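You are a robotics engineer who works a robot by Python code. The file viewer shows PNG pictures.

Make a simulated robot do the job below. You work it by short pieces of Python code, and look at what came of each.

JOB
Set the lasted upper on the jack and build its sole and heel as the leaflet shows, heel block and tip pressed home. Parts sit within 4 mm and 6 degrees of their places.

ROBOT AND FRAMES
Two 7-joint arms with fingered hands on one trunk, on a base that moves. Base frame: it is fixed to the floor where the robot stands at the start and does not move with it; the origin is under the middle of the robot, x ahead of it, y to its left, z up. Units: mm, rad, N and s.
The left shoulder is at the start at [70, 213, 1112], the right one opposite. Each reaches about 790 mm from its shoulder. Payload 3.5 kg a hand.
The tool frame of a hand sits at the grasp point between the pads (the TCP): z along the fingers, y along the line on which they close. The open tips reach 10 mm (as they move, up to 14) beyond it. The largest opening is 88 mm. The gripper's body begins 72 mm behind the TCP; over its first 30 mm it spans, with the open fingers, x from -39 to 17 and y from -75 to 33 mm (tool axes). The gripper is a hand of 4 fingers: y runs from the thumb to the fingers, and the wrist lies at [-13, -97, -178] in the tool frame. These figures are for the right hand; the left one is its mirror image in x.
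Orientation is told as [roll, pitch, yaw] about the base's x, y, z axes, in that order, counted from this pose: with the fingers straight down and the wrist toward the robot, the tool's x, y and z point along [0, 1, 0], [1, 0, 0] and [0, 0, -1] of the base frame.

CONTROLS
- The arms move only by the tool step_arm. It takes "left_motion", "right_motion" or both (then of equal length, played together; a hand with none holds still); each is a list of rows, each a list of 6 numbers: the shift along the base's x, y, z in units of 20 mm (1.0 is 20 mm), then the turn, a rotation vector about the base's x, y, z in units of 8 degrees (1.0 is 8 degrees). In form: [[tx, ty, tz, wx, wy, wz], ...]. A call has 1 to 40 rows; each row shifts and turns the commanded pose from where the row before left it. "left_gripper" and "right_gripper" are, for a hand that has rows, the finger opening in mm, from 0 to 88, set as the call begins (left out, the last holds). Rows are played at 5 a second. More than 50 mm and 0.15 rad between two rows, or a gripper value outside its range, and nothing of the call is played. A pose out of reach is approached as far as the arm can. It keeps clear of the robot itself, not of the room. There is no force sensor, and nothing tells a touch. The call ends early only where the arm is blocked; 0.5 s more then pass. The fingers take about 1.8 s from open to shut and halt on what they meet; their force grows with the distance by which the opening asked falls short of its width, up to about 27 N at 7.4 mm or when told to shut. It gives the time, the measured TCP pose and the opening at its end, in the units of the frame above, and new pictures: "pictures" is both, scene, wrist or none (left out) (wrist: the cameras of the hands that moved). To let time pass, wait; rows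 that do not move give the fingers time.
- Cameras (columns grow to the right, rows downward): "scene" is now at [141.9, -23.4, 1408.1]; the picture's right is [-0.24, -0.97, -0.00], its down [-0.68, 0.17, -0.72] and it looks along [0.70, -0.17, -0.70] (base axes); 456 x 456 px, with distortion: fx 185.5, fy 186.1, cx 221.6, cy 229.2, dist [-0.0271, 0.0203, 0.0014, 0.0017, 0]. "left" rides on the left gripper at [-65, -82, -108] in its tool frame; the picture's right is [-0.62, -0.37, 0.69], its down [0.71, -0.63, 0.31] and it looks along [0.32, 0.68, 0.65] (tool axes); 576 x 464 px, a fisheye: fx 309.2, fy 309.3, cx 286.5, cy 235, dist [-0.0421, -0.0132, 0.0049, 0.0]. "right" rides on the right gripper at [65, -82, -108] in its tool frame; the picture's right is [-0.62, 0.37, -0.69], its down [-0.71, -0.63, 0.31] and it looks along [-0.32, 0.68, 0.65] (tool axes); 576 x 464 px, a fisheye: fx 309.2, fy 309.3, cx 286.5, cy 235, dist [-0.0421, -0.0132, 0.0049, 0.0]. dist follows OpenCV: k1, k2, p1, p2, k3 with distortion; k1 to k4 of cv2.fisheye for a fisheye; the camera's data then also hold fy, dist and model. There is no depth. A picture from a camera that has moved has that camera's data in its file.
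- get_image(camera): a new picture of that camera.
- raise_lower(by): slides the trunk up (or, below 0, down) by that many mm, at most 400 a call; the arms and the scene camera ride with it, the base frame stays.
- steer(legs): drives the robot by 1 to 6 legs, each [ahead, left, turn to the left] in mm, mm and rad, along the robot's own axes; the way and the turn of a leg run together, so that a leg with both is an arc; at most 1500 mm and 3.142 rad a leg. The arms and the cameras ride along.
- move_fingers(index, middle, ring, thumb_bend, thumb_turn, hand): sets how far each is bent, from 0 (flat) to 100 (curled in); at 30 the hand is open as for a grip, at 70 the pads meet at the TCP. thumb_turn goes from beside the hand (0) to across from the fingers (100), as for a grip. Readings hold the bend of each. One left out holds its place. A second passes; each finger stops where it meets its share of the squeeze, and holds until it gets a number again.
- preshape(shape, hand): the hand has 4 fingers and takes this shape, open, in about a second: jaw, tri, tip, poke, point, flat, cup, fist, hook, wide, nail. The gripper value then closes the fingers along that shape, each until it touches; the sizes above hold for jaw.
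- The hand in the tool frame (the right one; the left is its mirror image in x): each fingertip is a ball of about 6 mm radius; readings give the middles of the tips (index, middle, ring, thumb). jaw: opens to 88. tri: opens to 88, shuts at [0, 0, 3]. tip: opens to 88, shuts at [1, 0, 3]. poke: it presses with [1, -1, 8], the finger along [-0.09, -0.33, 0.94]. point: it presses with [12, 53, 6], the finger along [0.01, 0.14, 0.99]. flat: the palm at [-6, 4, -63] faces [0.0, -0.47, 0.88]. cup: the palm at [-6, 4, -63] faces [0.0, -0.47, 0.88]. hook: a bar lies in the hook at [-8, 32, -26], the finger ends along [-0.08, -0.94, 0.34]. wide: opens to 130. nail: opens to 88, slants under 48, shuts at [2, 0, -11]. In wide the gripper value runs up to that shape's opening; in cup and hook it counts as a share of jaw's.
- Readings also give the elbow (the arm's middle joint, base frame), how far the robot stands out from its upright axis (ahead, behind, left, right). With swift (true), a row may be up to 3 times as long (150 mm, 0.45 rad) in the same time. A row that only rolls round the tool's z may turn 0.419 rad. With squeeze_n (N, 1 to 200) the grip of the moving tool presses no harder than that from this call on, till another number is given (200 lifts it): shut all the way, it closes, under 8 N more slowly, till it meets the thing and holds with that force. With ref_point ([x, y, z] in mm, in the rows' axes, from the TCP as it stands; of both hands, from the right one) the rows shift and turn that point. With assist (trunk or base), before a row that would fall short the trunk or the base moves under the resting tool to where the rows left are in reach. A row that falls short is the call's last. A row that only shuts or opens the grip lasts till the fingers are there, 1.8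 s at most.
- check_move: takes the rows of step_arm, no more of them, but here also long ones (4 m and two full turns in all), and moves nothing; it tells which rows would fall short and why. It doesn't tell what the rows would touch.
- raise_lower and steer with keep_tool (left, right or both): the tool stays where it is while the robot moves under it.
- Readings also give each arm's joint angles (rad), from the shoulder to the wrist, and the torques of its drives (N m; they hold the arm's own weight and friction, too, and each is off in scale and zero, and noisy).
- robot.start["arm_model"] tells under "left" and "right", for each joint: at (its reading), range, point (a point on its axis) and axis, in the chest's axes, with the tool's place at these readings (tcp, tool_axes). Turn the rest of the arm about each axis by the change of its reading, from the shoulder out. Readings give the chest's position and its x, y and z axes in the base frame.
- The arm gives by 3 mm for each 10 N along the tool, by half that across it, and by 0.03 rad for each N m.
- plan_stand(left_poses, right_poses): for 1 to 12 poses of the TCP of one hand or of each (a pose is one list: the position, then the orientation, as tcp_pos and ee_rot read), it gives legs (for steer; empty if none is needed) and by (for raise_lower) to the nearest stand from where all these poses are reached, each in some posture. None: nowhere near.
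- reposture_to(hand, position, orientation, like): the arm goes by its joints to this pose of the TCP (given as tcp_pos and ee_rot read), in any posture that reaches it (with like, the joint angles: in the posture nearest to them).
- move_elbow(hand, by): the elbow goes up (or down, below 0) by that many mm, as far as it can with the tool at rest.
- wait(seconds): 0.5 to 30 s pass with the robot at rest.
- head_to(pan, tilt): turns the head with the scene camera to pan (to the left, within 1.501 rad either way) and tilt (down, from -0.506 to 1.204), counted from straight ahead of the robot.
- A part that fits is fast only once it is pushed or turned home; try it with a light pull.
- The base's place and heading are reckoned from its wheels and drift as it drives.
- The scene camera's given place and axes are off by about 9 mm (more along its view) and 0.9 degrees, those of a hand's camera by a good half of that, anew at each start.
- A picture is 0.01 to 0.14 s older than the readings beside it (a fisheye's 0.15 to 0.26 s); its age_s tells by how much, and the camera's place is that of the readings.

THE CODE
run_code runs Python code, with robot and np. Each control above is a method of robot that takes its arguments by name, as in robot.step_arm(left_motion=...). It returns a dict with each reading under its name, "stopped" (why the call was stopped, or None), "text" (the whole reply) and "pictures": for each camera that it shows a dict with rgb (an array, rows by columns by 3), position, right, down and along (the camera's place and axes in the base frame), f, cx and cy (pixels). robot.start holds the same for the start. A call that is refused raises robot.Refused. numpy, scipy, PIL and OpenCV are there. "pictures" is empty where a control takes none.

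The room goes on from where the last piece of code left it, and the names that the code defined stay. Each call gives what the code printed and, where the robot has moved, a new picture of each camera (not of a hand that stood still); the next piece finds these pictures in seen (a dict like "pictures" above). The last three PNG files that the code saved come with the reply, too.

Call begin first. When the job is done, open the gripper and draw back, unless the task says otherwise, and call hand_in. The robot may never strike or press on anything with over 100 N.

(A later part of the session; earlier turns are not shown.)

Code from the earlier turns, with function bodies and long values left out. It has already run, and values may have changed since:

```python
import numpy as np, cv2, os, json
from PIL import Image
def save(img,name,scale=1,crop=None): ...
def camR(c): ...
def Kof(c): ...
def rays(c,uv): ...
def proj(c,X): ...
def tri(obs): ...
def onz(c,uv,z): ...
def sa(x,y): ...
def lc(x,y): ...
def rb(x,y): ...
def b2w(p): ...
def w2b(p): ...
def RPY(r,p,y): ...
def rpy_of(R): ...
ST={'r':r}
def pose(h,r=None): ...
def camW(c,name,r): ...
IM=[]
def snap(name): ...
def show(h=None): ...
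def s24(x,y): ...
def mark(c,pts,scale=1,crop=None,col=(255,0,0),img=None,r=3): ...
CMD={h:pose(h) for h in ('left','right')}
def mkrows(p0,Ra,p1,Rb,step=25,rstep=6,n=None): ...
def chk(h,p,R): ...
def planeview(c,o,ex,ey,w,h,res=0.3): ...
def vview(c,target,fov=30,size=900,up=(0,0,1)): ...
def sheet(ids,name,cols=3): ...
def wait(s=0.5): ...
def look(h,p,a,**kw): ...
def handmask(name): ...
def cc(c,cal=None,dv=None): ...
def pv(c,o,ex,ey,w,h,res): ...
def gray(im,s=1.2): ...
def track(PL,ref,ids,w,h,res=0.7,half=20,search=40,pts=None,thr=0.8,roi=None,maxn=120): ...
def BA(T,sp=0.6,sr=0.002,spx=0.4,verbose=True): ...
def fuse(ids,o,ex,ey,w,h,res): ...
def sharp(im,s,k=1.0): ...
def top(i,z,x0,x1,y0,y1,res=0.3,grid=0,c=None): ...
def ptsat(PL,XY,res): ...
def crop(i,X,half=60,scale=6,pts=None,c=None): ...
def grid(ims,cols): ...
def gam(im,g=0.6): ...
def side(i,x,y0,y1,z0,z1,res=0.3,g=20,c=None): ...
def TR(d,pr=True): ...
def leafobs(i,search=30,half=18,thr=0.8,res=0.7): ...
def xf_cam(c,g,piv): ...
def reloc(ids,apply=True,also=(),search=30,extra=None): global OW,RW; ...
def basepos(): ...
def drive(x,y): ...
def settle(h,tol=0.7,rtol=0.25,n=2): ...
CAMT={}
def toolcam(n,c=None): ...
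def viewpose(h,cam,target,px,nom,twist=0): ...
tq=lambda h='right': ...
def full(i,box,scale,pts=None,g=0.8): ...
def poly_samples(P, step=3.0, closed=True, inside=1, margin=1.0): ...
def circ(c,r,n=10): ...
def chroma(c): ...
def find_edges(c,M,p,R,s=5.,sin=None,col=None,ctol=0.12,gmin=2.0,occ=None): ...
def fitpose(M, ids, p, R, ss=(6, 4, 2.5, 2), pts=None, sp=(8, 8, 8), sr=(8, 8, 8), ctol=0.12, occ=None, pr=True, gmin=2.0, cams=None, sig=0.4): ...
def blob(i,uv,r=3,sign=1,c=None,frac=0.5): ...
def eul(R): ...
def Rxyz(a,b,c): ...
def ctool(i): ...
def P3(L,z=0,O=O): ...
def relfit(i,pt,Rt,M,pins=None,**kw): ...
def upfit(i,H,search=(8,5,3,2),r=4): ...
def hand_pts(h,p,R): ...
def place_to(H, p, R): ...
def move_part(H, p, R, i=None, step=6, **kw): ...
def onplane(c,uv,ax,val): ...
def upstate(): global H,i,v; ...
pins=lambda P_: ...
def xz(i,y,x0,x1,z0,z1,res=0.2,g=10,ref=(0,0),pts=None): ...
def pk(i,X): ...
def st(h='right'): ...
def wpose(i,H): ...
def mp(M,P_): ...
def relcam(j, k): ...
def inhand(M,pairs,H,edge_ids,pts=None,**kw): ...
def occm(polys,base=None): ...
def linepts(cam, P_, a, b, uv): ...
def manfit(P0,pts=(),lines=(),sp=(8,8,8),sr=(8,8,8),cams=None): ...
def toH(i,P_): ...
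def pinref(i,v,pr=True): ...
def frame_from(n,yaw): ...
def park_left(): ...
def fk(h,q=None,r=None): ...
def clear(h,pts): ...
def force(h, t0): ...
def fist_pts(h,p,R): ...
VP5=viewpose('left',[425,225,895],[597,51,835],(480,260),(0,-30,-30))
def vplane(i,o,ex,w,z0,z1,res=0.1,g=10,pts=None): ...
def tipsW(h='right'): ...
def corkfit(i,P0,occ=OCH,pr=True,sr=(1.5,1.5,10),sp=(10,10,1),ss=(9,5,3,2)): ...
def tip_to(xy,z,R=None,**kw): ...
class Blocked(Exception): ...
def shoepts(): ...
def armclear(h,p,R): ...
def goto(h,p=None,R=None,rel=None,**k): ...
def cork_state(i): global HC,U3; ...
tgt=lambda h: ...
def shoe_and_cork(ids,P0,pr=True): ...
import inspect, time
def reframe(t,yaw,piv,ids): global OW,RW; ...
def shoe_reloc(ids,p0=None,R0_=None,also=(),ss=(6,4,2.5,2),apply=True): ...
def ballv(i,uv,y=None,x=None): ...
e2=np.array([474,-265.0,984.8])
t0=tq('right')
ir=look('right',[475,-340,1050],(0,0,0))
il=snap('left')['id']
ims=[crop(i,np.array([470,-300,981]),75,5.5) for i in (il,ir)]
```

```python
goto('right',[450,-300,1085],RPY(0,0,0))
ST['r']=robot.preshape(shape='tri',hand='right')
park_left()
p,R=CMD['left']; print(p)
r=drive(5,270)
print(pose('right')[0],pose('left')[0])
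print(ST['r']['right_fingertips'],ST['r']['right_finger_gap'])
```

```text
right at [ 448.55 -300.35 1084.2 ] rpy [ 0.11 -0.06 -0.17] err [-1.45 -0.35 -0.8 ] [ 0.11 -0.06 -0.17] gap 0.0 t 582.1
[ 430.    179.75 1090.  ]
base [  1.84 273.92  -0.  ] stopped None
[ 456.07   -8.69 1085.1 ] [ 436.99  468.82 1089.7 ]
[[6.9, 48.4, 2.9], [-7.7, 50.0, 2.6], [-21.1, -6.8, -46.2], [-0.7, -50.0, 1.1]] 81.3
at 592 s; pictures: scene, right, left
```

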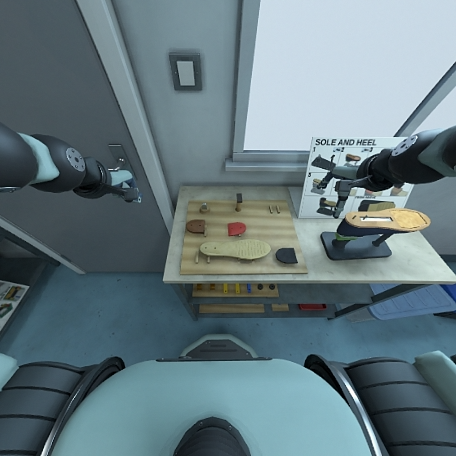

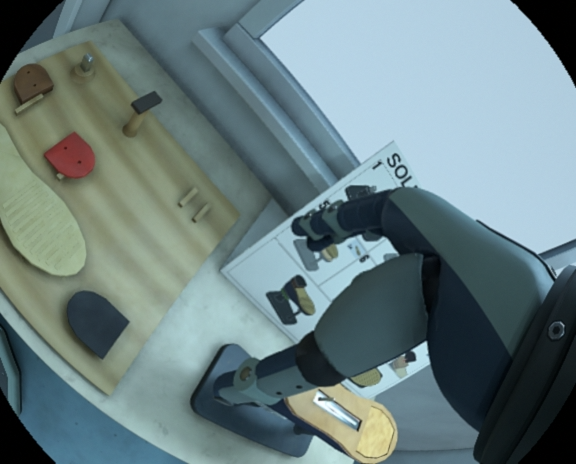

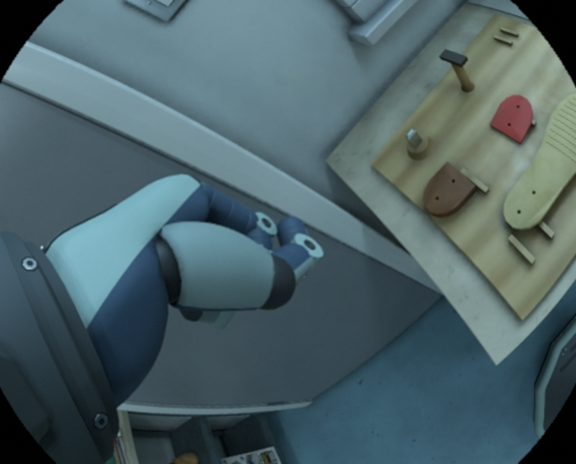

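```python
ids=[]
for p in ([470,110,950],[455,130,900],[455,200,890],[500,260,920],[560,270,940],[550,130,910]):
    i=look('right',p,(0,0,0),quiet=True); ids.append(i)
print(ids)
B1=ids
save(grid([Image.fromarray(IM[i]['rgb']) if False else full(i,(0,0,576,464),1) for i in ids if i is not None],3),'a.png')
```

```text
[217, 218, 219, 220, 221, 222]
at 606 s; pictures: scene, right, a.png
```

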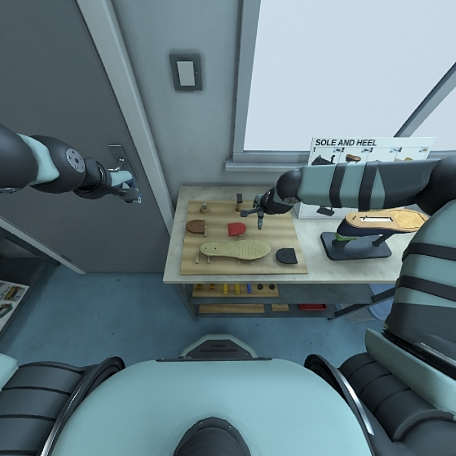

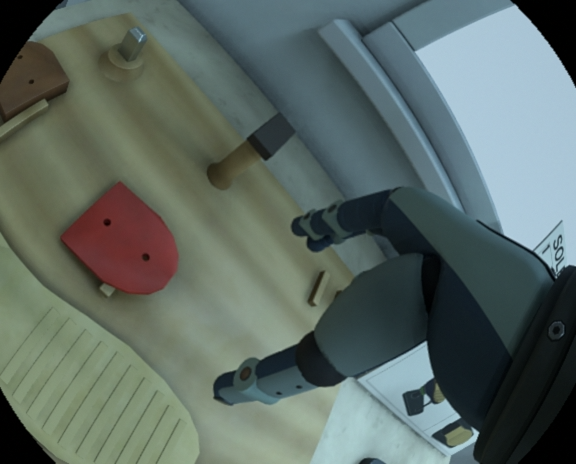

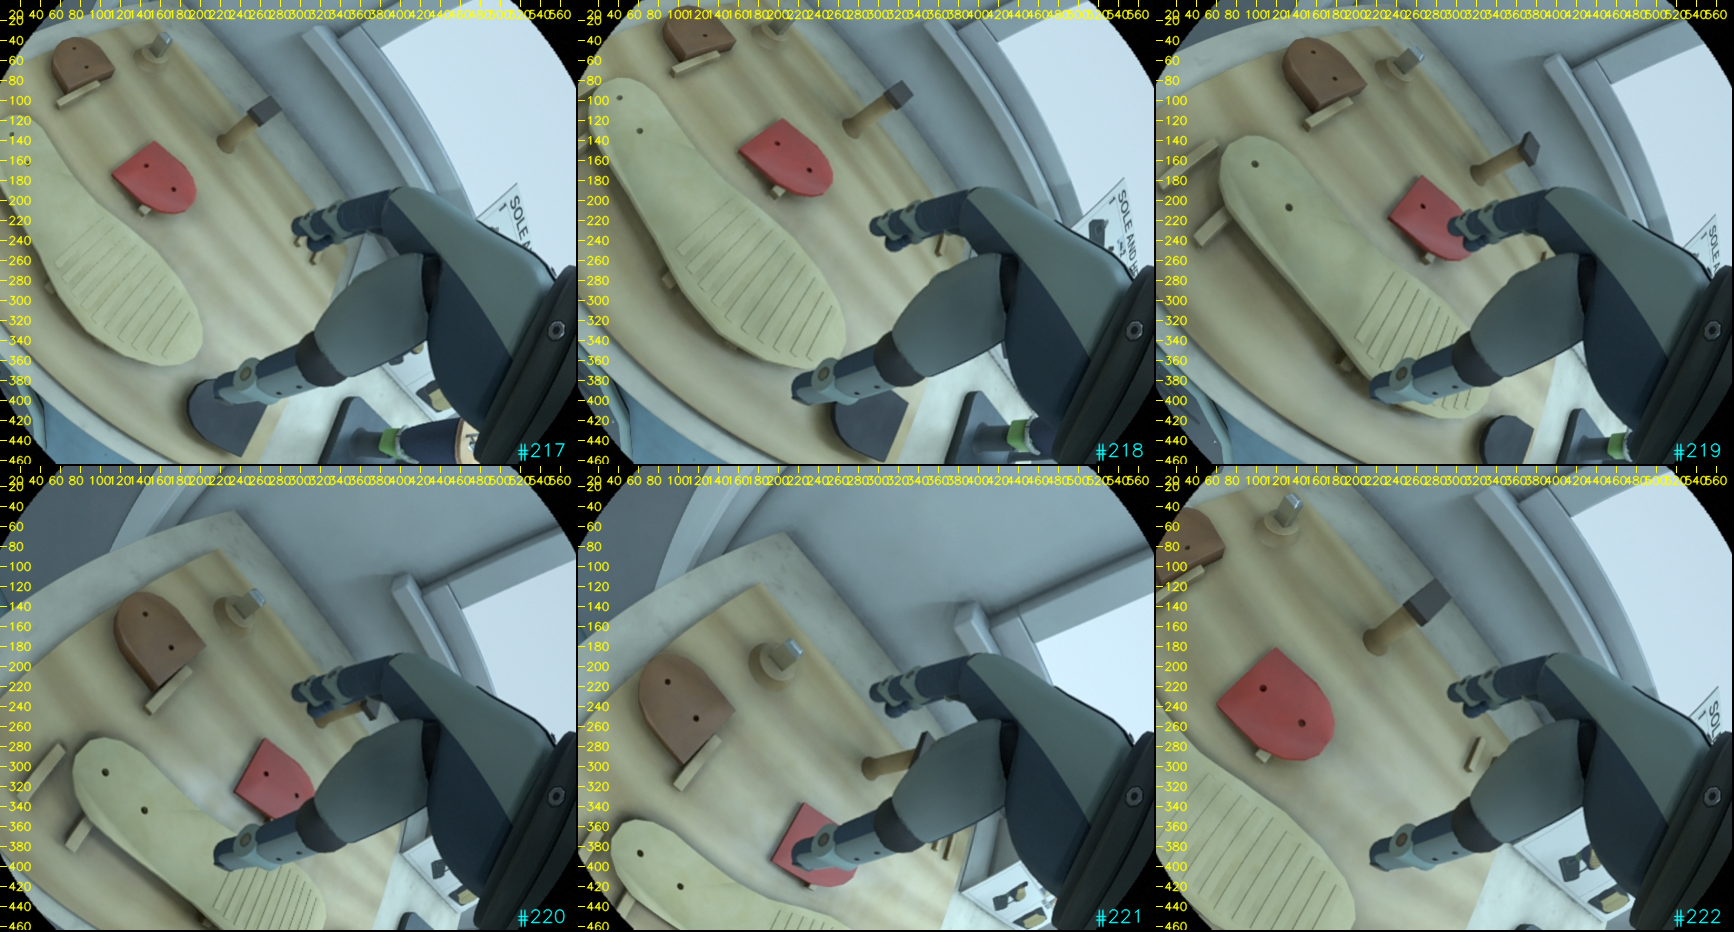

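```python
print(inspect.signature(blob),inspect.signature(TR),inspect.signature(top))
def TB(d,r=4,sign=-1):
    o={i:blob(i,uv,r,sign) for i,uv in d.items()}; print({i:np.round(v,1) for i,v in o.items()}); return TR(o)
oh_r=TB({218:(42,97),219:(99,163),220:(105,306),221:(62,387)})
oh_f=TB({217:(12,134),218:(61,131),219:(133,207),220:(144,344),221:(102,420)})
lf_f=TB({217:(146,165),218:(199,143),219:(267,206),220:(266,308),222:(107,222)})
lf_r=TB({217:(174,189),218:(231,170),220:(297,330),222:(146,257)})
bk_r=TB({217:(77,48),219:(157,52),220:(145,148),221:(90,216)},3)
bk_f=TB({217:(86,67),218:(126,35),219:(179,78),220:(171,182),221:(118,253)},3)
print(np.linalg.norm(oh_r-oh_f),np.linalg.norm(lf_r-lf_f),np.linalg.norm(bk_r-bk_f))
save(grid([top(i,oh_f[2],390,520,60,360,0.3,10) for i in (218,219)],1),'a.png')
```

```text
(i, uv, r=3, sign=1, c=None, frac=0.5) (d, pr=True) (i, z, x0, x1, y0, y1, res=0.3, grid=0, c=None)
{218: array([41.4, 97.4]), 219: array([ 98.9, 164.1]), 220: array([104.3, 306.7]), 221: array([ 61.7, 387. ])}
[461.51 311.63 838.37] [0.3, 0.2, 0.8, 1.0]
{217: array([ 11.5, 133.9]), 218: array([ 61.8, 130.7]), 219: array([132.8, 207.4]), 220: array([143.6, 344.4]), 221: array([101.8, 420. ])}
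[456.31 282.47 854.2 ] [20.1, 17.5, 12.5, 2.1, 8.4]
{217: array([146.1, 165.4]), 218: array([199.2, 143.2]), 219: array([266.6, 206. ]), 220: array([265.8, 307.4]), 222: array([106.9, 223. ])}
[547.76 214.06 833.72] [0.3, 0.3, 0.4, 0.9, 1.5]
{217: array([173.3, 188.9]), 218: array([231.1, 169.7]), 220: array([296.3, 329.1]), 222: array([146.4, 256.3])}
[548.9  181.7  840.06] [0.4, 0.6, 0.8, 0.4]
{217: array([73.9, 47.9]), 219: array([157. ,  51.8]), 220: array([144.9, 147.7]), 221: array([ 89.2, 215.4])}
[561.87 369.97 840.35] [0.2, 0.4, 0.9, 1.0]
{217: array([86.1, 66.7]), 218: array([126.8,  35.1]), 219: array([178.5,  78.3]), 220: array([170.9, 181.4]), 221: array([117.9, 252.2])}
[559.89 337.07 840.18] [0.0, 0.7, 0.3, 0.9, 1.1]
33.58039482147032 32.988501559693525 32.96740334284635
at 606 s; pictures: a.png
```

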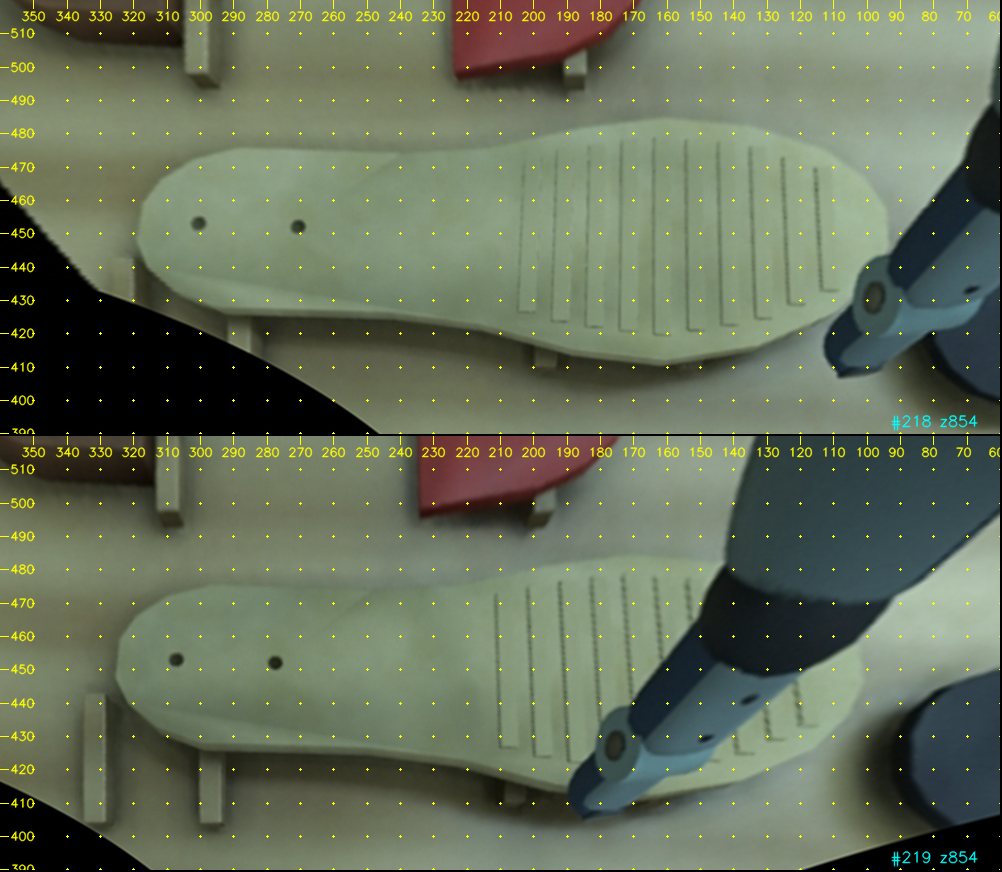

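```python
oh_r=TB({217:(12,134),218:(42,97),219:(99,163),220:(105,306),221:(62,387)})
oh_f=TB({218:(61,131),219:(133,207),220:(144,344),221:(102,420)})
print(np.linalg.norm(oh_r-oh_f))
save(grid([top(i,838.5,400,520,60,350,0.2,10) for i in (218,219)],1),'a.png')
```

```text
{217: array([ 11.5, 133.9]), 218: array([41.4, 97.4]), 219: array([ 98.9, 164.1]), 220: array([104.3, 306.7]), 221: array([ 61.7, 387. ])}
[461.43 311.65 838.46] [0.2, 0.3, 0.2, 0.8, 1.0]
{218: array([ 61.8, 130.7]), 219: array([132.8, 207.4]), 220: array([143.6, 344.4]), 221: array([101.8, 420. ])}
[460.57 278.62 838.22] [0.4, 0.2, 0.7, 0.9]
33.04246924630253
at 606 s; pictures: a.png
```

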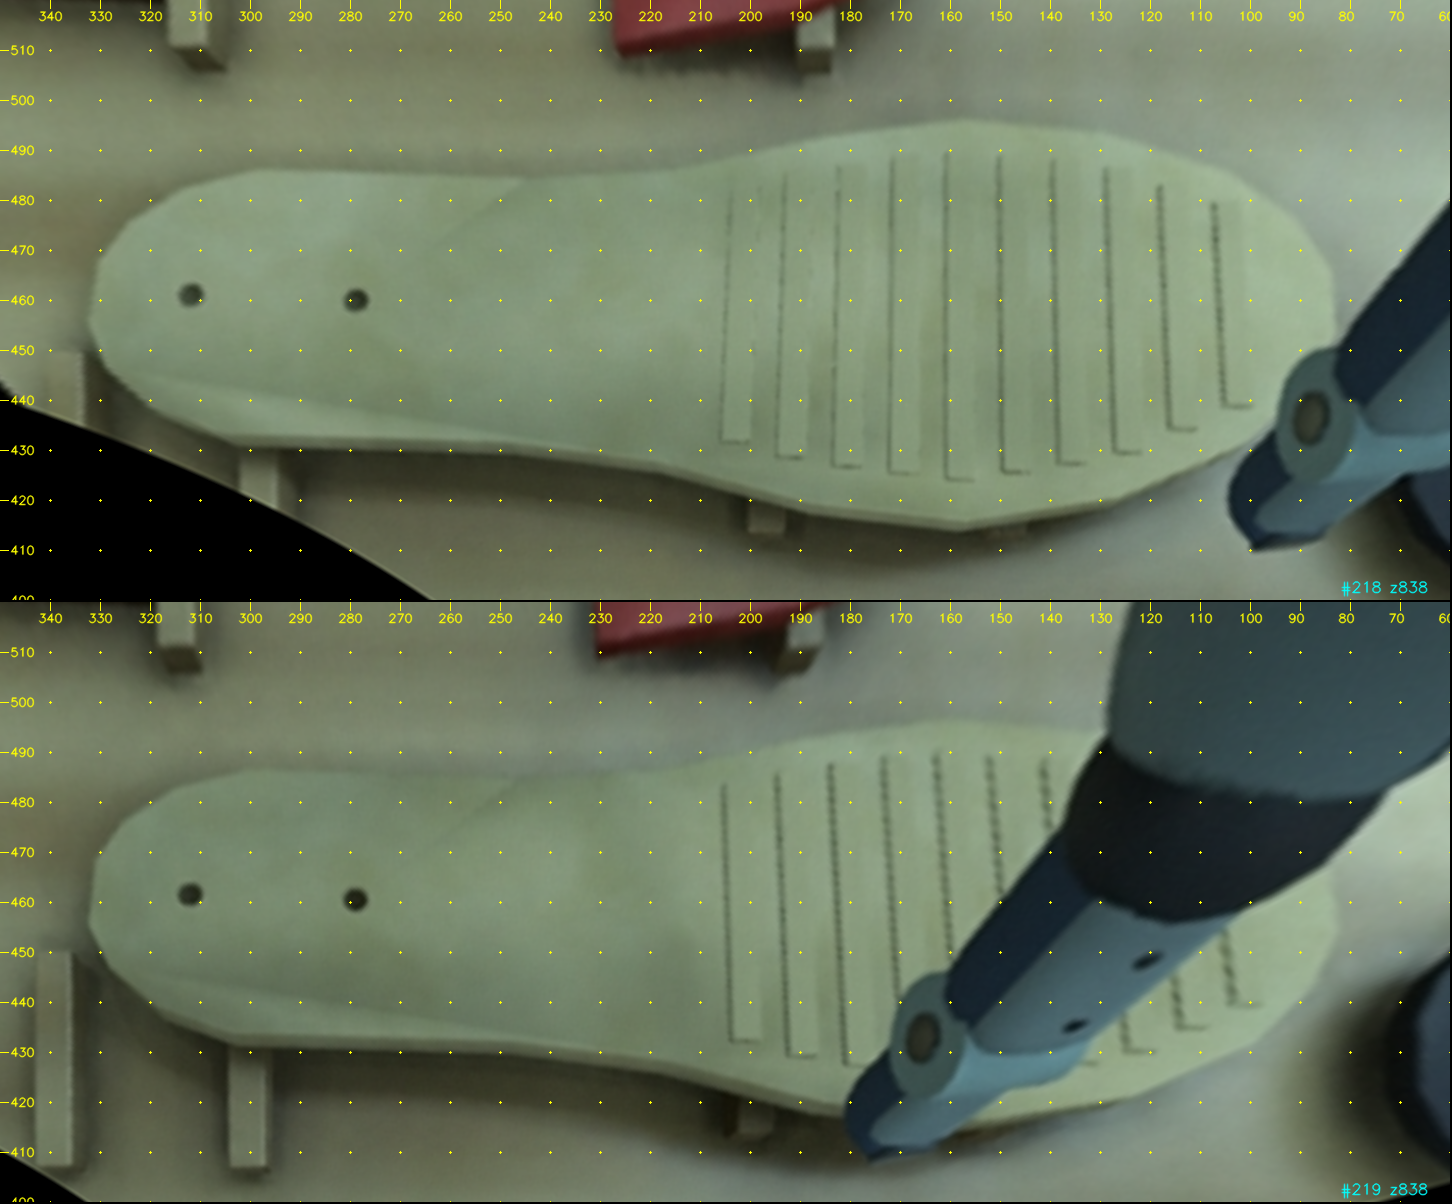

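```python
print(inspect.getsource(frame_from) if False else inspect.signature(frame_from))
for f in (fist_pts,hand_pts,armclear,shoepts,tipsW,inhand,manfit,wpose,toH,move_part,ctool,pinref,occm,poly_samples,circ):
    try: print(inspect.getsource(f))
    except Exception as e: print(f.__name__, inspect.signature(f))
print(VP5[0],rpy_of(VP5[1]),VP5[0]+VP5[1]@CAMT['left'][0])
```

```text
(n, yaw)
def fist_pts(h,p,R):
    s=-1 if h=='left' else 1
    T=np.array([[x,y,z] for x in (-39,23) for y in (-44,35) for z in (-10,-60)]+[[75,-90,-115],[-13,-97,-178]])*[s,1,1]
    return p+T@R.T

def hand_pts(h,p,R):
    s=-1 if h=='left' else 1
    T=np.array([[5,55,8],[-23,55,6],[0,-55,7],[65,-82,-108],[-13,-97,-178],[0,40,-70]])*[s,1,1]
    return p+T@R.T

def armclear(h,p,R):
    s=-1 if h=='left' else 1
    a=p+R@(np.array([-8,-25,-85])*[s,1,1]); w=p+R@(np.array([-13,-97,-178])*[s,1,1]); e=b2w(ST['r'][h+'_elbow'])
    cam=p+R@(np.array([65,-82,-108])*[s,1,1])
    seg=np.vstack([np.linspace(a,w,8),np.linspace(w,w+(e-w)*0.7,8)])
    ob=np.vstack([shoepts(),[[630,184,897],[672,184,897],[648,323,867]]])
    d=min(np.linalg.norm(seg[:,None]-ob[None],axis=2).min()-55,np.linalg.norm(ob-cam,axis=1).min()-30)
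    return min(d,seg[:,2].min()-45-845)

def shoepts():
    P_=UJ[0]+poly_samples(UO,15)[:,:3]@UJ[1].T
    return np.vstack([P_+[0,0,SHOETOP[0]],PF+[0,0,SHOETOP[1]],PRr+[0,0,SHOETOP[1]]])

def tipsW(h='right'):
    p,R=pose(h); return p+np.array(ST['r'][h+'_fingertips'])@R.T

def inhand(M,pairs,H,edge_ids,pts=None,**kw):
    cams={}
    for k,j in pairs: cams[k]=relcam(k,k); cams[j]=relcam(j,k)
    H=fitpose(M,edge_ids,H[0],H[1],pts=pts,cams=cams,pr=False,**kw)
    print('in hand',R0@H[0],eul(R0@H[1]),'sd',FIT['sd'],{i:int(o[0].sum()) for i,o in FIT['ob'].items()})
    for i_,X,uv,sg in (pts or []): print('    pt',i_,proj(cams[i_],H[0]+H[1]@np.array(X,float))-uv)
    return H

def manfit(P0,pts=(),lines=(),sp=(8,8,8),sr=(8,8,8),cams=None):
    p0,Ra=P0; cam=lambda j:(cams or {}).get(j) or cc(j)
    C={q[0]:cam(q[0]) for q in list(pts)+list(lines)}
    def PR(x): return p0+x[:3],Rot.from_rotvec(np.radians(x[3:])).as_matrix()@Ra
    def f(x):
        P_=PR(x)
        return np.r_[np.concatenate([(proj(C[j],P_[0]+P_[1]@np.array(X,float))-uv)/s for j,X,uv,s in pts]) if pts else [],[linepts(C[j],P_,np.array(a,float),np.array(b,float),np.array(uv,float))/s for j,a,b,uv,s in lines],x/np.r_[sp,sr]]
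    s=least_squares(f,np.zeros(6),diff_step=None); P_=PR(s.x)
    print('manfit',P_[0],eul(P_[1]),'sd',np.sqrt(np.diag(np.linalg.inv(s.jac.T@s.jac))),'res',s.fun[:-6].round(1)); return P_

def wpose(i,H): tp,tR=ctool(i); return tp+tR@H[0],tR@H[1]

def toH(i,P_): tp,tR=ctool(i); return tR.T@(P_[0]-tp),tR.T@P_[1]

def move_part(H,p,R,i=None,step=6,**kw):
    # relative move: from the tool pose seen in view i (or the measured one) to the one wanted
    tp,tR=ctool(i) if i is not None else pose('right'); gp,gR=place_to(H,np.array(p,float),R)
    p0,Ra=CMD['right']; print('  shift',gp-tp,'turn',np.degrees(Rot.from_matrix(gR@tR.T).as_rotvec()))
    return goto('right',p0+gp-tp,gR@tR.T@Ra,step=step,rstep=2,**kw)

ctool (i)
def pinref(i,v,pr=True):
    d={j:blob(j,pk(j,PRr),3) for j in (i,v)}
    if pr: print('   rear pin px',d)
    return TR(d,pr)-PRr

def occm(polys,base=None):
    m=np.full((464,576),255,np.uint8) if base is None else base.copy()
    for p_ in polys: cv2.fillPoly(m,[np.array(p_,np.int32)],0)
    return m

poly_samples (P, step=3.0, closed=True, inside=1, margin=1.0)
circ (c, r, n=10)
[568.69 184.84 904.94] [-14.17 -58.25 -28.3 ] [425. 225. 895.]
at 606 s; pictures: none, as the robot has not moved
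```

```python
def vis(h,VPx,X):
    c=dict(toolcam(h)); R=VPx[1]
    c['position']=VPx[0]+R@np.array(c['position'])
    for k in ('right','down','along'): c[k]=R@np.array(c[k])
    return proj(c,np.array(X,float))
V=(VP5[0]+[15,215,5],VP5[1])
print(vis('left',V,[[455,210,836],[461,311,838],[420,210,836],[495,210,836]]))
print(fist_pts('left',*V))
print(chk('left',V[0]+[0,0,60],V[1]))
```

```text
[[630.51 136.88]
 [638.36 208.89]
 [656.85 110.92]
 [598.49 164.64]]
[[582.28 446.33 872.61]
 [551.78 476.65 898.12]
 [618.88 426.62 939.78]
 [588.39 456.94 965.29]
 [542.42 399.52 880.59]
 [511.92 429.83 906.11]
 [579.02 379.81 947.77]
 [548.53 410.13 973.28]
 [423.63 435.4  901.75]
 [438.54 541.79 916.61]]
every row is in reach
left fingertips at the last pose, as now bent (base frame): [[717.0, 133.0, 991.0], [723.0, 144.0, 989.0], [726.0, 157.0, 987.0], [744.0, 103.0, 993.0]]
at 608 s; pictures: scene
```

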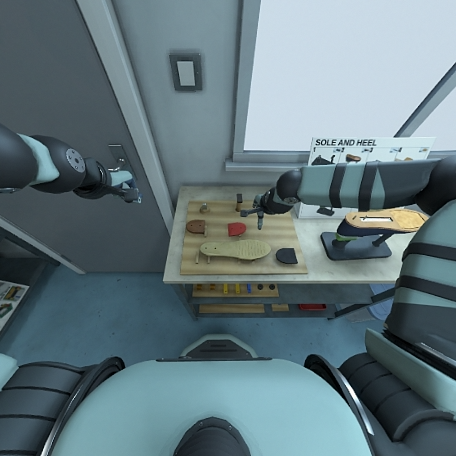

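```python
for px,nom in (((460,200),(-14,-55,-55)),((440,230),(-14,-55,-60)),((480,190),(-14,-58,-50))):
    V=viewpose('left',np.array([450,440,895.]),[455,215,836],px,nom)
    print(V[0],rpy_of(V[1]),vis('left',V,[[461,311,838],[420,210,836],[495,210,836]]).ravel()); F=fist_pts('left',*V); print(F[np.argsort(F[:,2])[:3]].ravel(),F[-1]); print(chk('left',V[0]+[0,0,60],V[1])[:60])
```

```text
[535.32 318.9  874.68] [-12.81 -46.11 -68.72] [472.69 252.86 492.97 171.5  418.89 228.64]
[561.46 362.67 843.73 501.53 349.96 853.26 559.04 399.43 877.53] [514.87 515.11 923.11]
every row is in reach
left fingertips at the last pose, as n
[521.3  309.71 877.68] [-15.61 -47.73 -72.87] [451.43 282.35 474.33 201.69 397.61 258.07]
[551.24 349.24 844.54 490.54 343.45 855.76 553.6  387.26 876.93] [523.22 508.62 918.85]
every row is in reach
left fingertips at the last pose, as n
[544.02 324.79 879.34] [-10.7  -47.59 -66.33] [493.6  243.27 511.63 160.79 440.07 219.45]
[568.14 369.85 848.59 508.94 353.18 856.36 562.09 406.8  881.73] [508.61 519.75 924.05]
every row is in reach
left fingertips at the last pose, as n
at 610 s; pictures: scene
```

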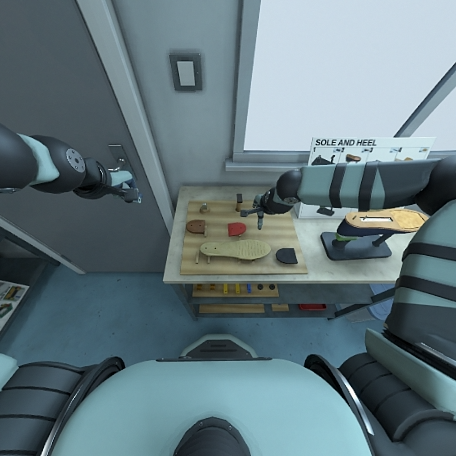

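```python
VB=viewpose('left',np.array([450,445,925.]),[455,215,836],(480,190),(-14,-58,-50))
F=fist_pts('left',*VB); print(VB[0],rpy_of(VB[1]),F[:,2].min())
goto('right',[500,170,930],RPY(0,0,0),quiet=True)
goto('left',VB[0]+[0,30,80],VB[1]); goto('left',VB[0],VB[1])
Rg=RPY(0,0,-1.5)
goto('right',[457,210.5,880],Rg,grip=74); wait(1.0)
print(ST['r']['right_fingertips'],ST['r']['right_finger_gap']); print(tipsW())
il=snap('left')['id']; ir=snap('right')['id']
```

```text
[544.1  332.73 895.03] [ -8.36 -41.3  -67.75] 869.1624137082642
left at [544.09 365.44 974.6 ] rpy [ -8.25 -41.54 -67.5 ] err [-0.01  2.71 -0.43] [-0.19 -0.17  0.33] gap 0.1 t 616.5
left at [543.49 333.57 892.8 ] rpy [ -8.37 -41.54 -67.5 ] err [-0.61  0.84 -2.23] [-0.22 -0.09  0.25] gap 0.1 t 617.8
right at [457.23 209.97 880.6 ] rpy [-0.23  0.23 -1.6 ] err [ 0.23 -0.53  0.6 ] [-0.22  0.24 -0.1 ] gap 65.2 t 619.1
[[8.2, 42.6, 4.9], [-7.3, 42.6, 3.1], [-20.4, -5.8, -45.9], [0.3, -44.0, 2.4]] 77.6
[[500.46 216.57 876.  ]
 [500.04 201.09 877.86]
 [451.49 189.54 927.1 ]
 [413.69 211.11 878.87]]
at 620 s; pictures: scene, right, left
```

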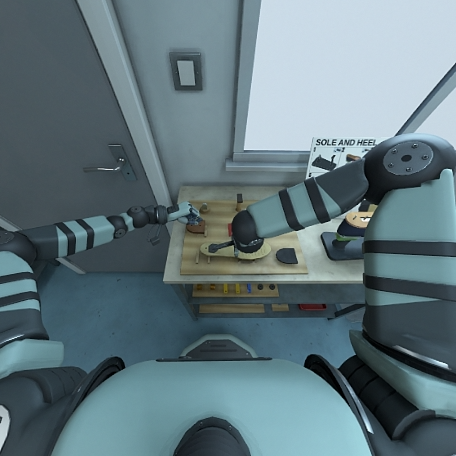

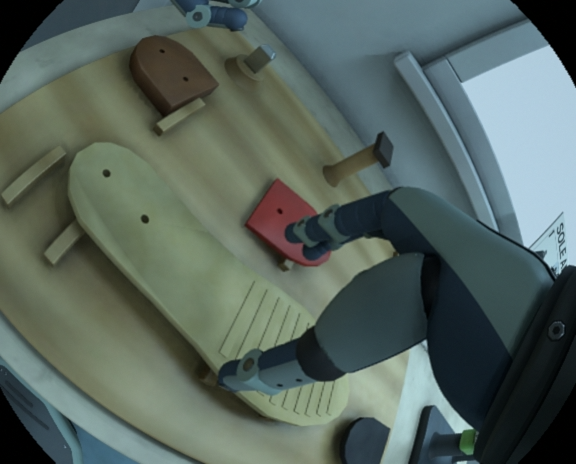

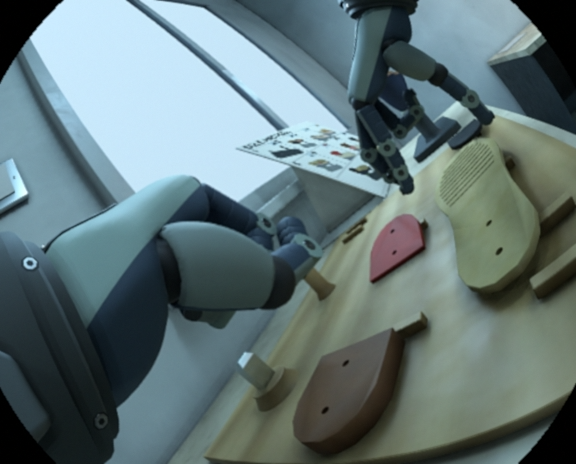

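```python
Rg=RPY(4,-1,-1.5)
goto('right',[457.3,210.8,865],Rg,grip=70,squeeze_n=6); wait(0.8)
print(ST['r']['right_fingertips'],ST['r']['right_finger_gap'])
goto('right',[457.3,210.8,851],Rg,step=5,hold=1); wait(0.5)
T_=tipsW(); print(T_)
il=snap('left')['id']; ir=snap('right')['id']
a=TR({il:blob(il,(499,251),3,-1),ir:blob(ir,pk(ir,oh_r),4,-1)}); b=TR({il:blob(il,(490,223),3,-1),ir:blob(ir,pk(ir,oh_f),4,-1)})
X=np.array([457,210,838.])
save(grid([crop(i,X,70,6,pts=T_[[0,1,3]]) for i in (il,)]+[crop(ir,X,105,4,pts=T_[[0,1,3]])],2),'a.png')
```

```text
right at [457.89 210.26 864.9 ] rpy [ 3.9  -1.03 -1.55] err [ 0.59 -0.54 -0.1 ] [-0.1  -0.03 -0.05] gap 73.4 t 620.8
[[8.1, 39.7, 3.0], [-7.3, 40.9, 4.2], [-20.4, -5.8, -45.9], [-0.2, -40.9, 1.4]] 66.8
right at [459.01 210.27 850.4 ] rpy [ 3.9  -1.03 -1.55] err [ 1.71 -0.53 -0.6 ] [-0.1  -0.03 -0.05] gap 69.2 t 622.5
[[498.97 217.76 848.87]
 [499.83 202.45 846.65]
 [451.86 187.17 894.9 ]
 [416.41 211.44 846.72]]
[461.21 311.23 839.76] [1.1, 1.3]
[460.3 278.3 839.6] [1.3, 1.8]
at 623 s; pictures: scene, right, a.png
```

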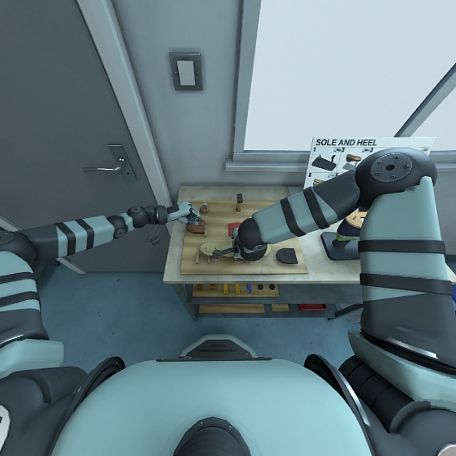

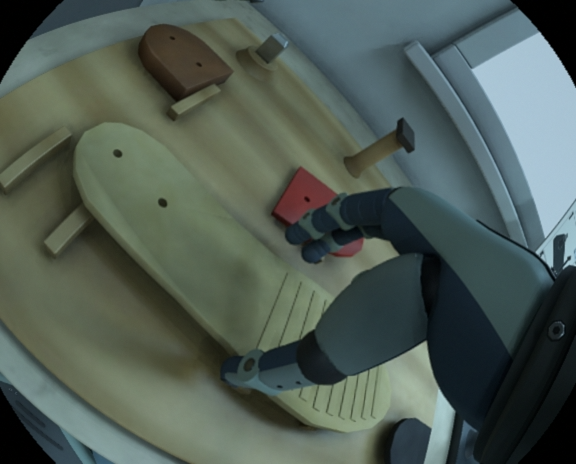

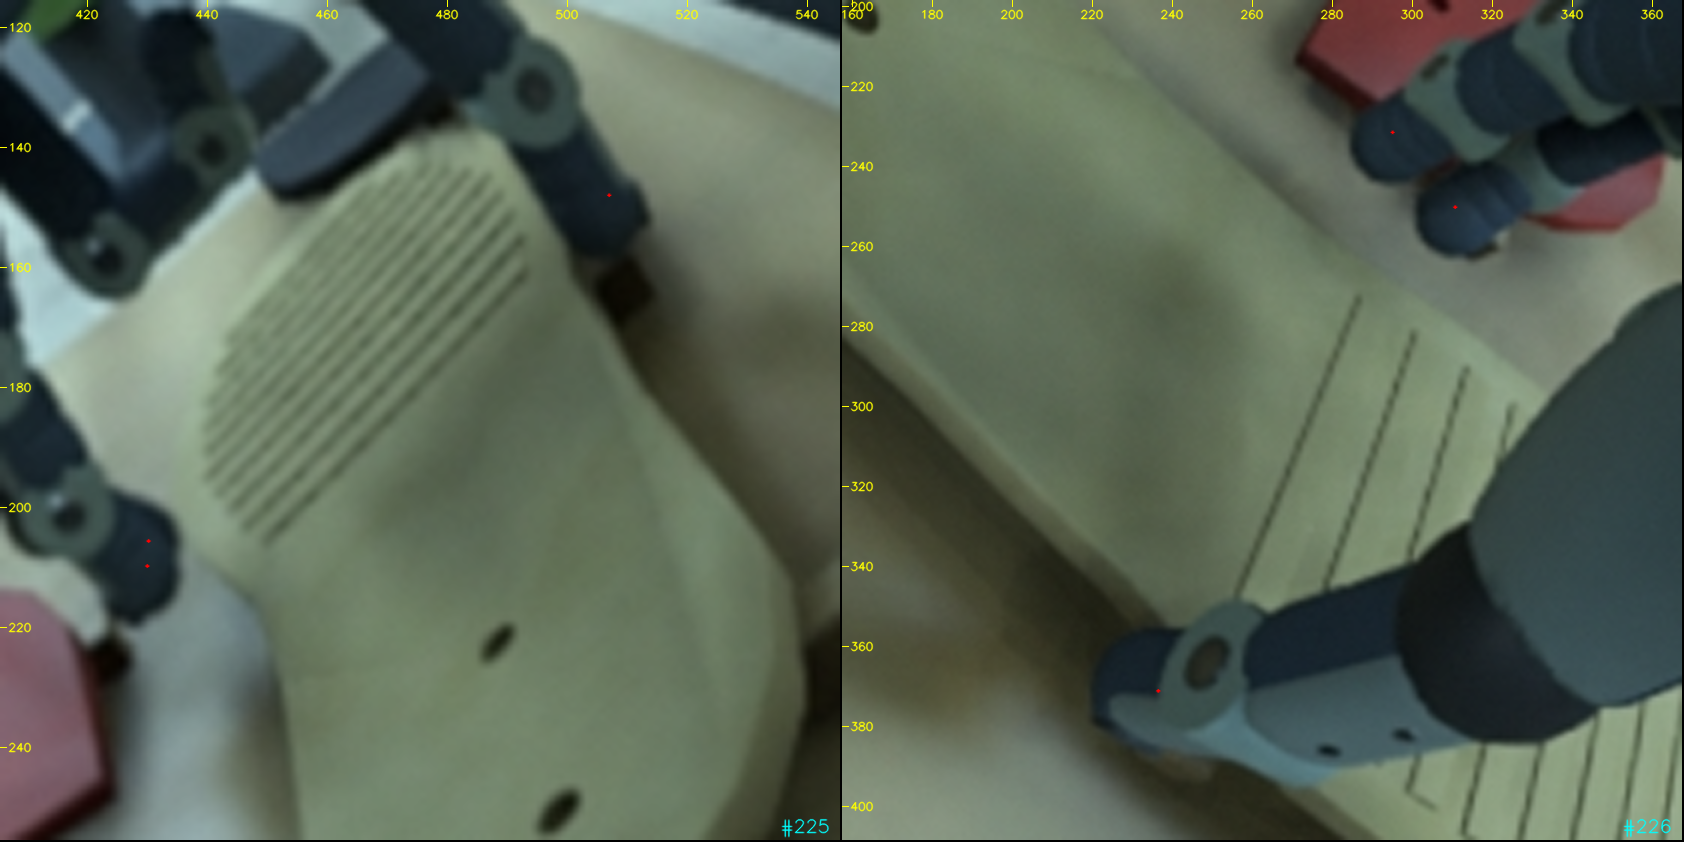

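```python
Rg=RPY(1,-1.2,-1.5)
t0=tq('right')
goto('right',[456.5,211.2,842],Rg,step=2.5,hold=1); wait(0.5)
print(force('right',t0))
T_=tipsW(); print(T_)
il=snap('left')['id']; ir=snap('right')['id']
save(grid([crop(i,X,70,6,pts=T_[[0,1,3]]) for i in (il,)]+[crop(ir,X,105,4,pts=T_[[0,1,3]])],2),'a.png')
```

```text
right at [458.42 208.65 842.5 ] rpy [ 1.03 -1.2  -1.38] err [ 1.92 -2.55  0.5 ] [ 0.03 -0.    0.12] gap 69.2 t 624.4
[-0.31  0.29  0.55]
[[498.29 216.06 840.58]
 [499.15 200.66 839.13]
 [451.09 187.81 887.99]
 [415.74 209.64 838.6 ]]
at 625 s; pictures: scene, right, a.png
```

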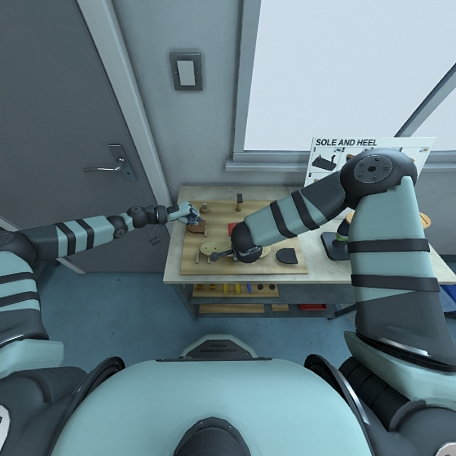

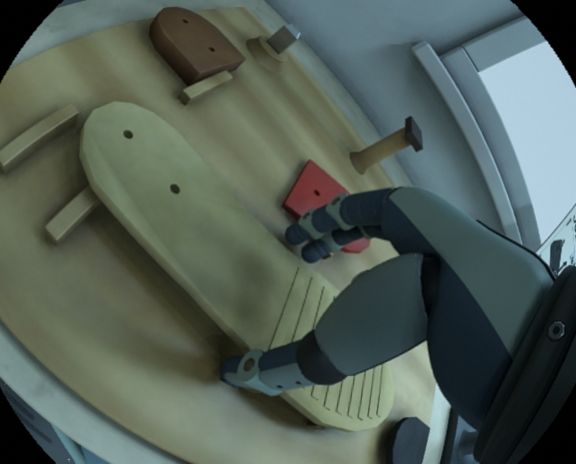

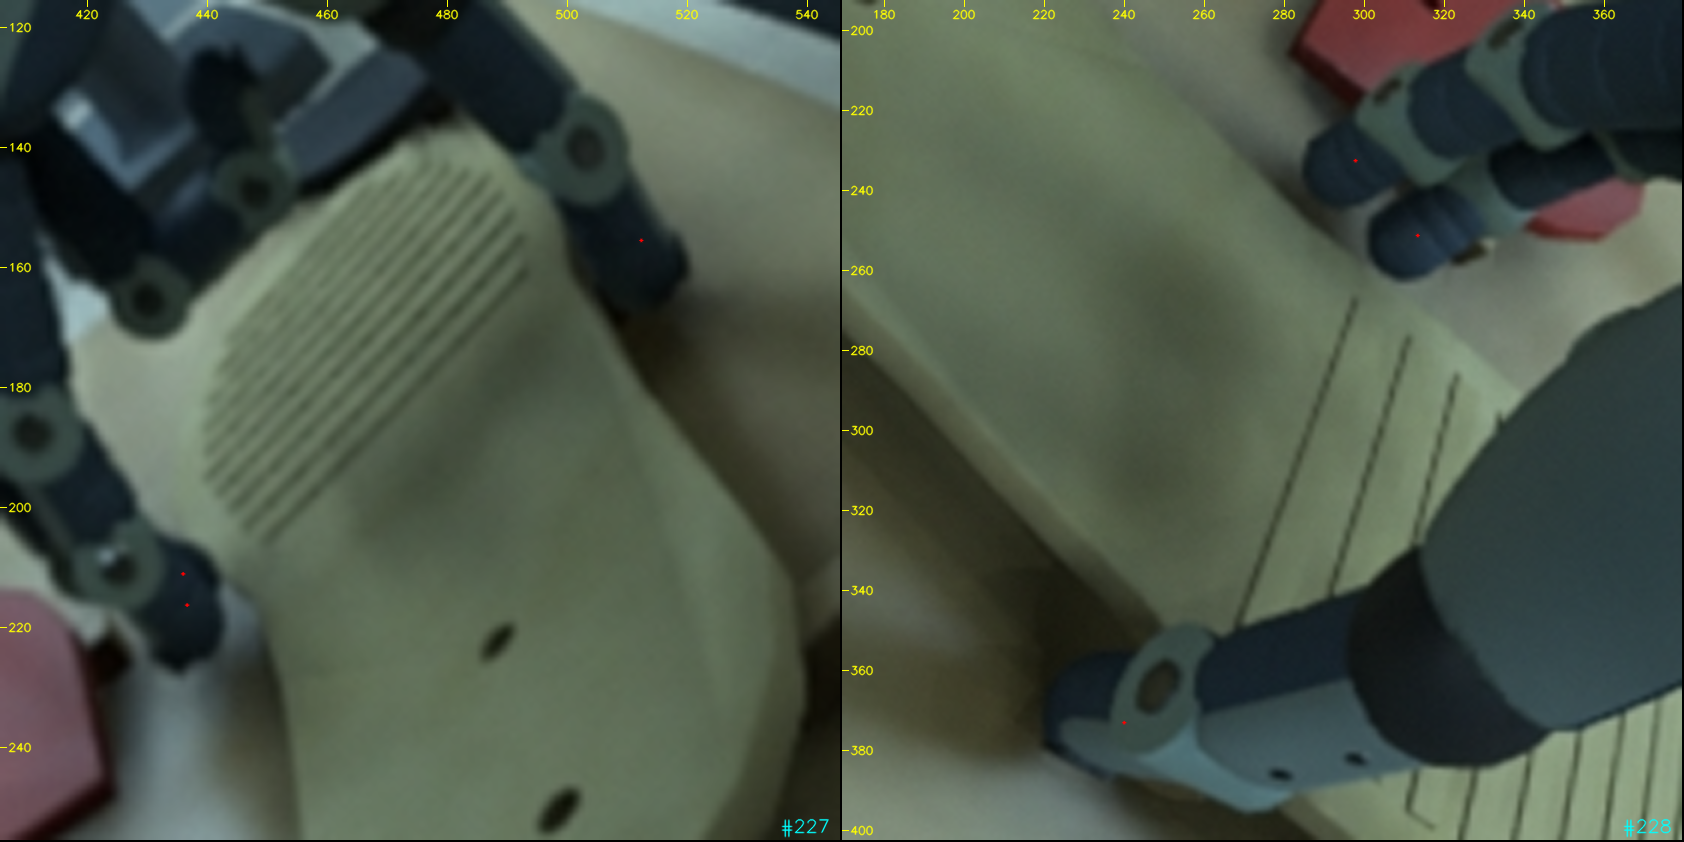

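```python
th=TR({il:(512,159.5),ir:(235,370)}); ix=TR({il:(435.5,218.5),ir:(295,234)}); md=TR({il:(435,212.5),ir:(310.5,252)})
a=TR({il:blob(il,(499,251),3,-1),ir:blob(ir,pk(ir,oh_r),4,-1)}); b=TR({il:blob(il,(490,223),3,-1),ir:blob(ir,pk(ir,oh_f),4,-1)})
# first tread line's ends
e_n=TR({il:(493,161.5),ir:(268,350)}); e_f=TR({il:(449.5,206),ir:(298,266.5)})
```

```text
[417.31 210.58 836.2 ] [1.0, 2.0]
[499.64 215.58 838.62] [1.3, 2.0]
[499.97 200.75 837.85] [1.2, 1.9]
[461.51 310.42 839.4 ] [0.7, 0.9]
[460.55 277.53 839.39] [0.9, 1.4]
[431.86 203.85 842.56] [1.2, 2.4]
[485.94 203.6  836.02] [0.8, 1.3]
at 625 s; pictures: none, as the robot has not moved
```

```python
Rg=RPY(1,0,-1.5)
goto('right',[456.3,211.7,841.3],Rg,step=2.5,hold=1)
goto('right',grip=55,hold=8,squeeze_n=6); wait(1.0)
print(ST['r']['right_fingertips'],ST['r']['right_finger_gap'],ST['r']['right_bend'])
il=snap('left')['id']; ir=snap('right')['id']
a=TR({il:blob(il,(499,251),3,-1),ir:blob(ir,pk(ir,oh_r),4,-1)}); b=TR({il:blob(il,(490,223),3,-1),ir:blob(ir,pk(ir,oh_f),4,-1)})
save(grid([crop(i,X,70,6) for i in (il,)]+[crop(ir,X,105,4)],2),'a.png')
G0=(il,ir)
```

```text
right at [457.41 210.45 840.3 ] rpy [ 0.86 -0.11 -1.38] err [ 1.11 -1.25 -1.  ] [-0.14 -0.11  0.12] gap 69.3 t 625.4
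right at [457.46 211.86 841.4 ] rpy [ 0.86 -0.17 -1.38] err [1.16 0.16 0.1 ] [-0.14 -0.17  0.12] gap 63.0 t 627.8
[[7.5, 35.8, 2.7], [-7.4, 39.3, 3.8], [-20.8, -4.1, -54.6], [-0.7, -38.0, 3.5]] 63.0 [43.0, 40.0, 100.0, 41.0, 99.0]
[461.32 309.84 838.73] [1.0, 1.3]
[460.42 276.71 838.84] [1.1, 1.8]
at 629 s; pictures: scene, right, a.png
```

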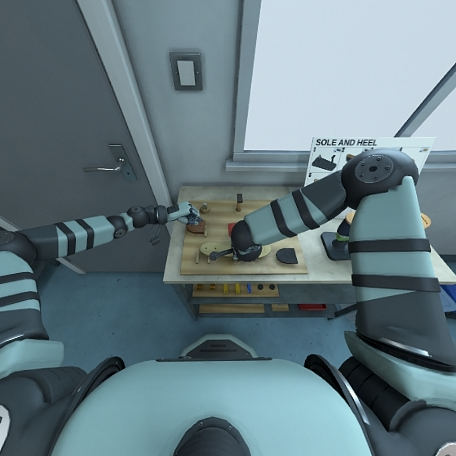

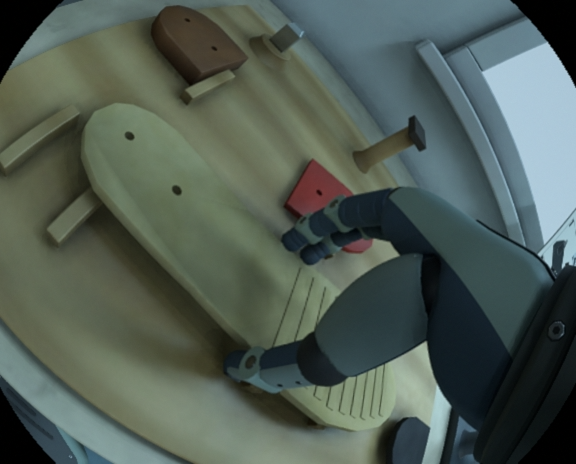

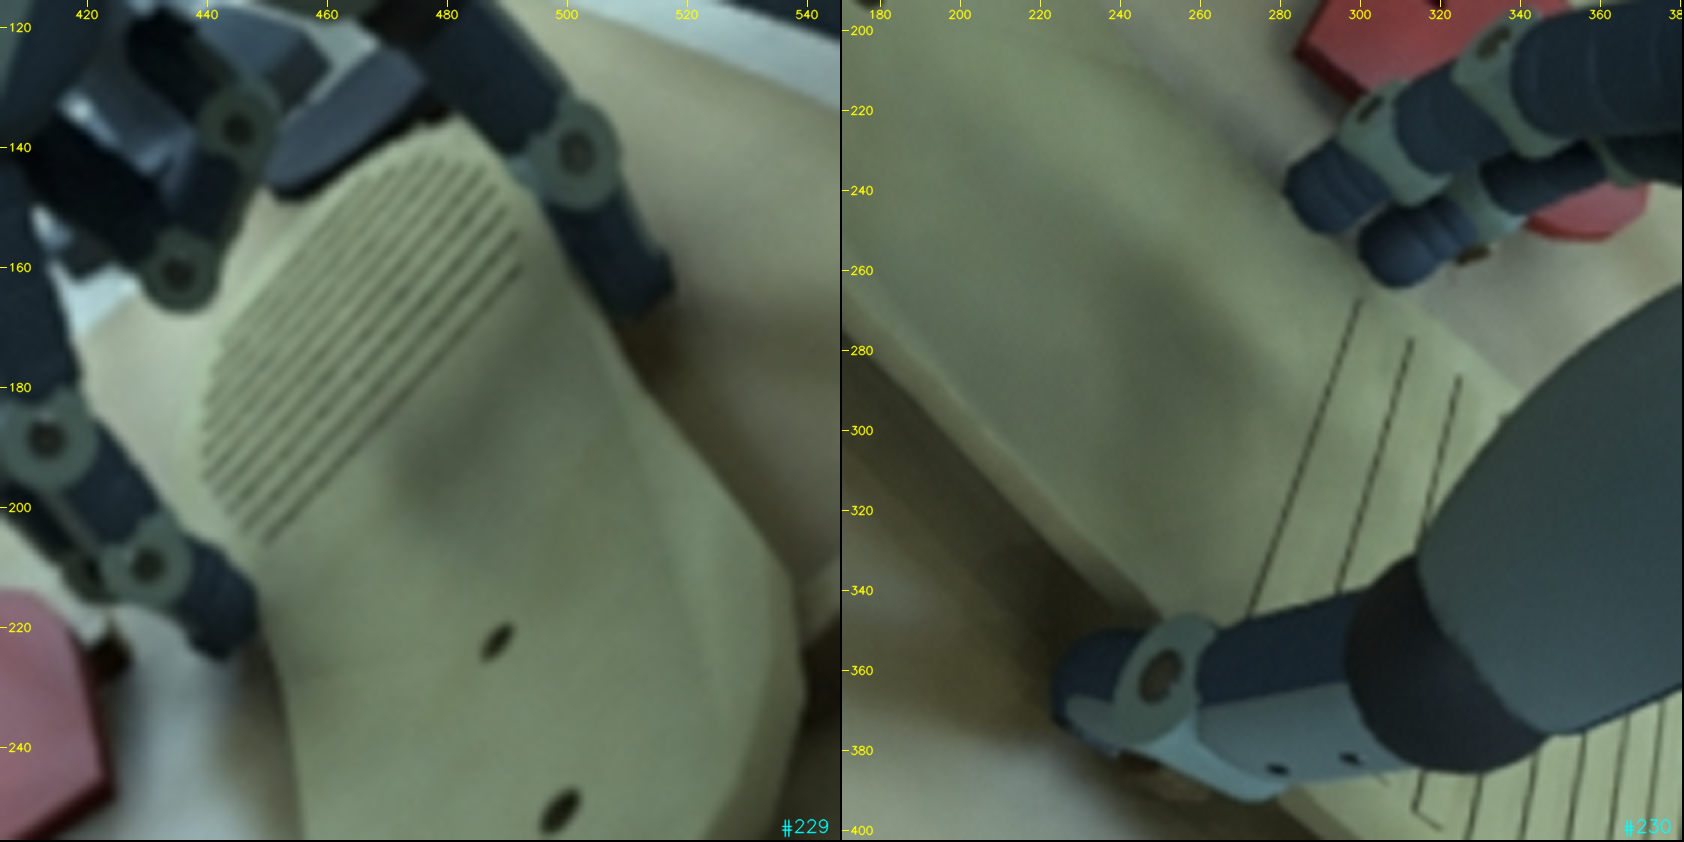

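```python
def holes_px(i,uvs,r=5): return np.array([blob(i,u,r,-1) for u in uvs])
h0=holes_px(G0[1],[(129,135),(177,190)]); print(h0.ravel())
t0=tq('right')
goto('right',rel=[0,0,10],step=3,hold=1); wait(0.5)
ir=snap('right')['id']; il=snap('left')['id']; h1=holes_px(ir,h0,7); print(h1.ravel(),force('right',t0),ST['r']['right_finger_gap'])
wait(2.0); ir2=snap('right')['id']; h2=holes_px(ir2,h1,7); print(h2.ravel(),ST['r']['right_finger_gap'])
save(grid([crop(il,X,110,4),crop(ir2,X,200,2.2)],2),'a.png')
```

```text
[129.77 136.11 176.79 190.3 ]
right at [457.12 211.11 851.4 ] rpy [ 0.86 -0.11 -1.38] err [ 0.82 -0.59  0.1 ] [-0.14 -0.11  0.12] gap 58.0 t 629.9
[127.32 142.77 174.42 193.08] [-0.55 -0.83 -2.96] 58.0
[127.3  142.73 174.44 193.09] 58.0
at 632 s; pictures: scene, right, a.png
```

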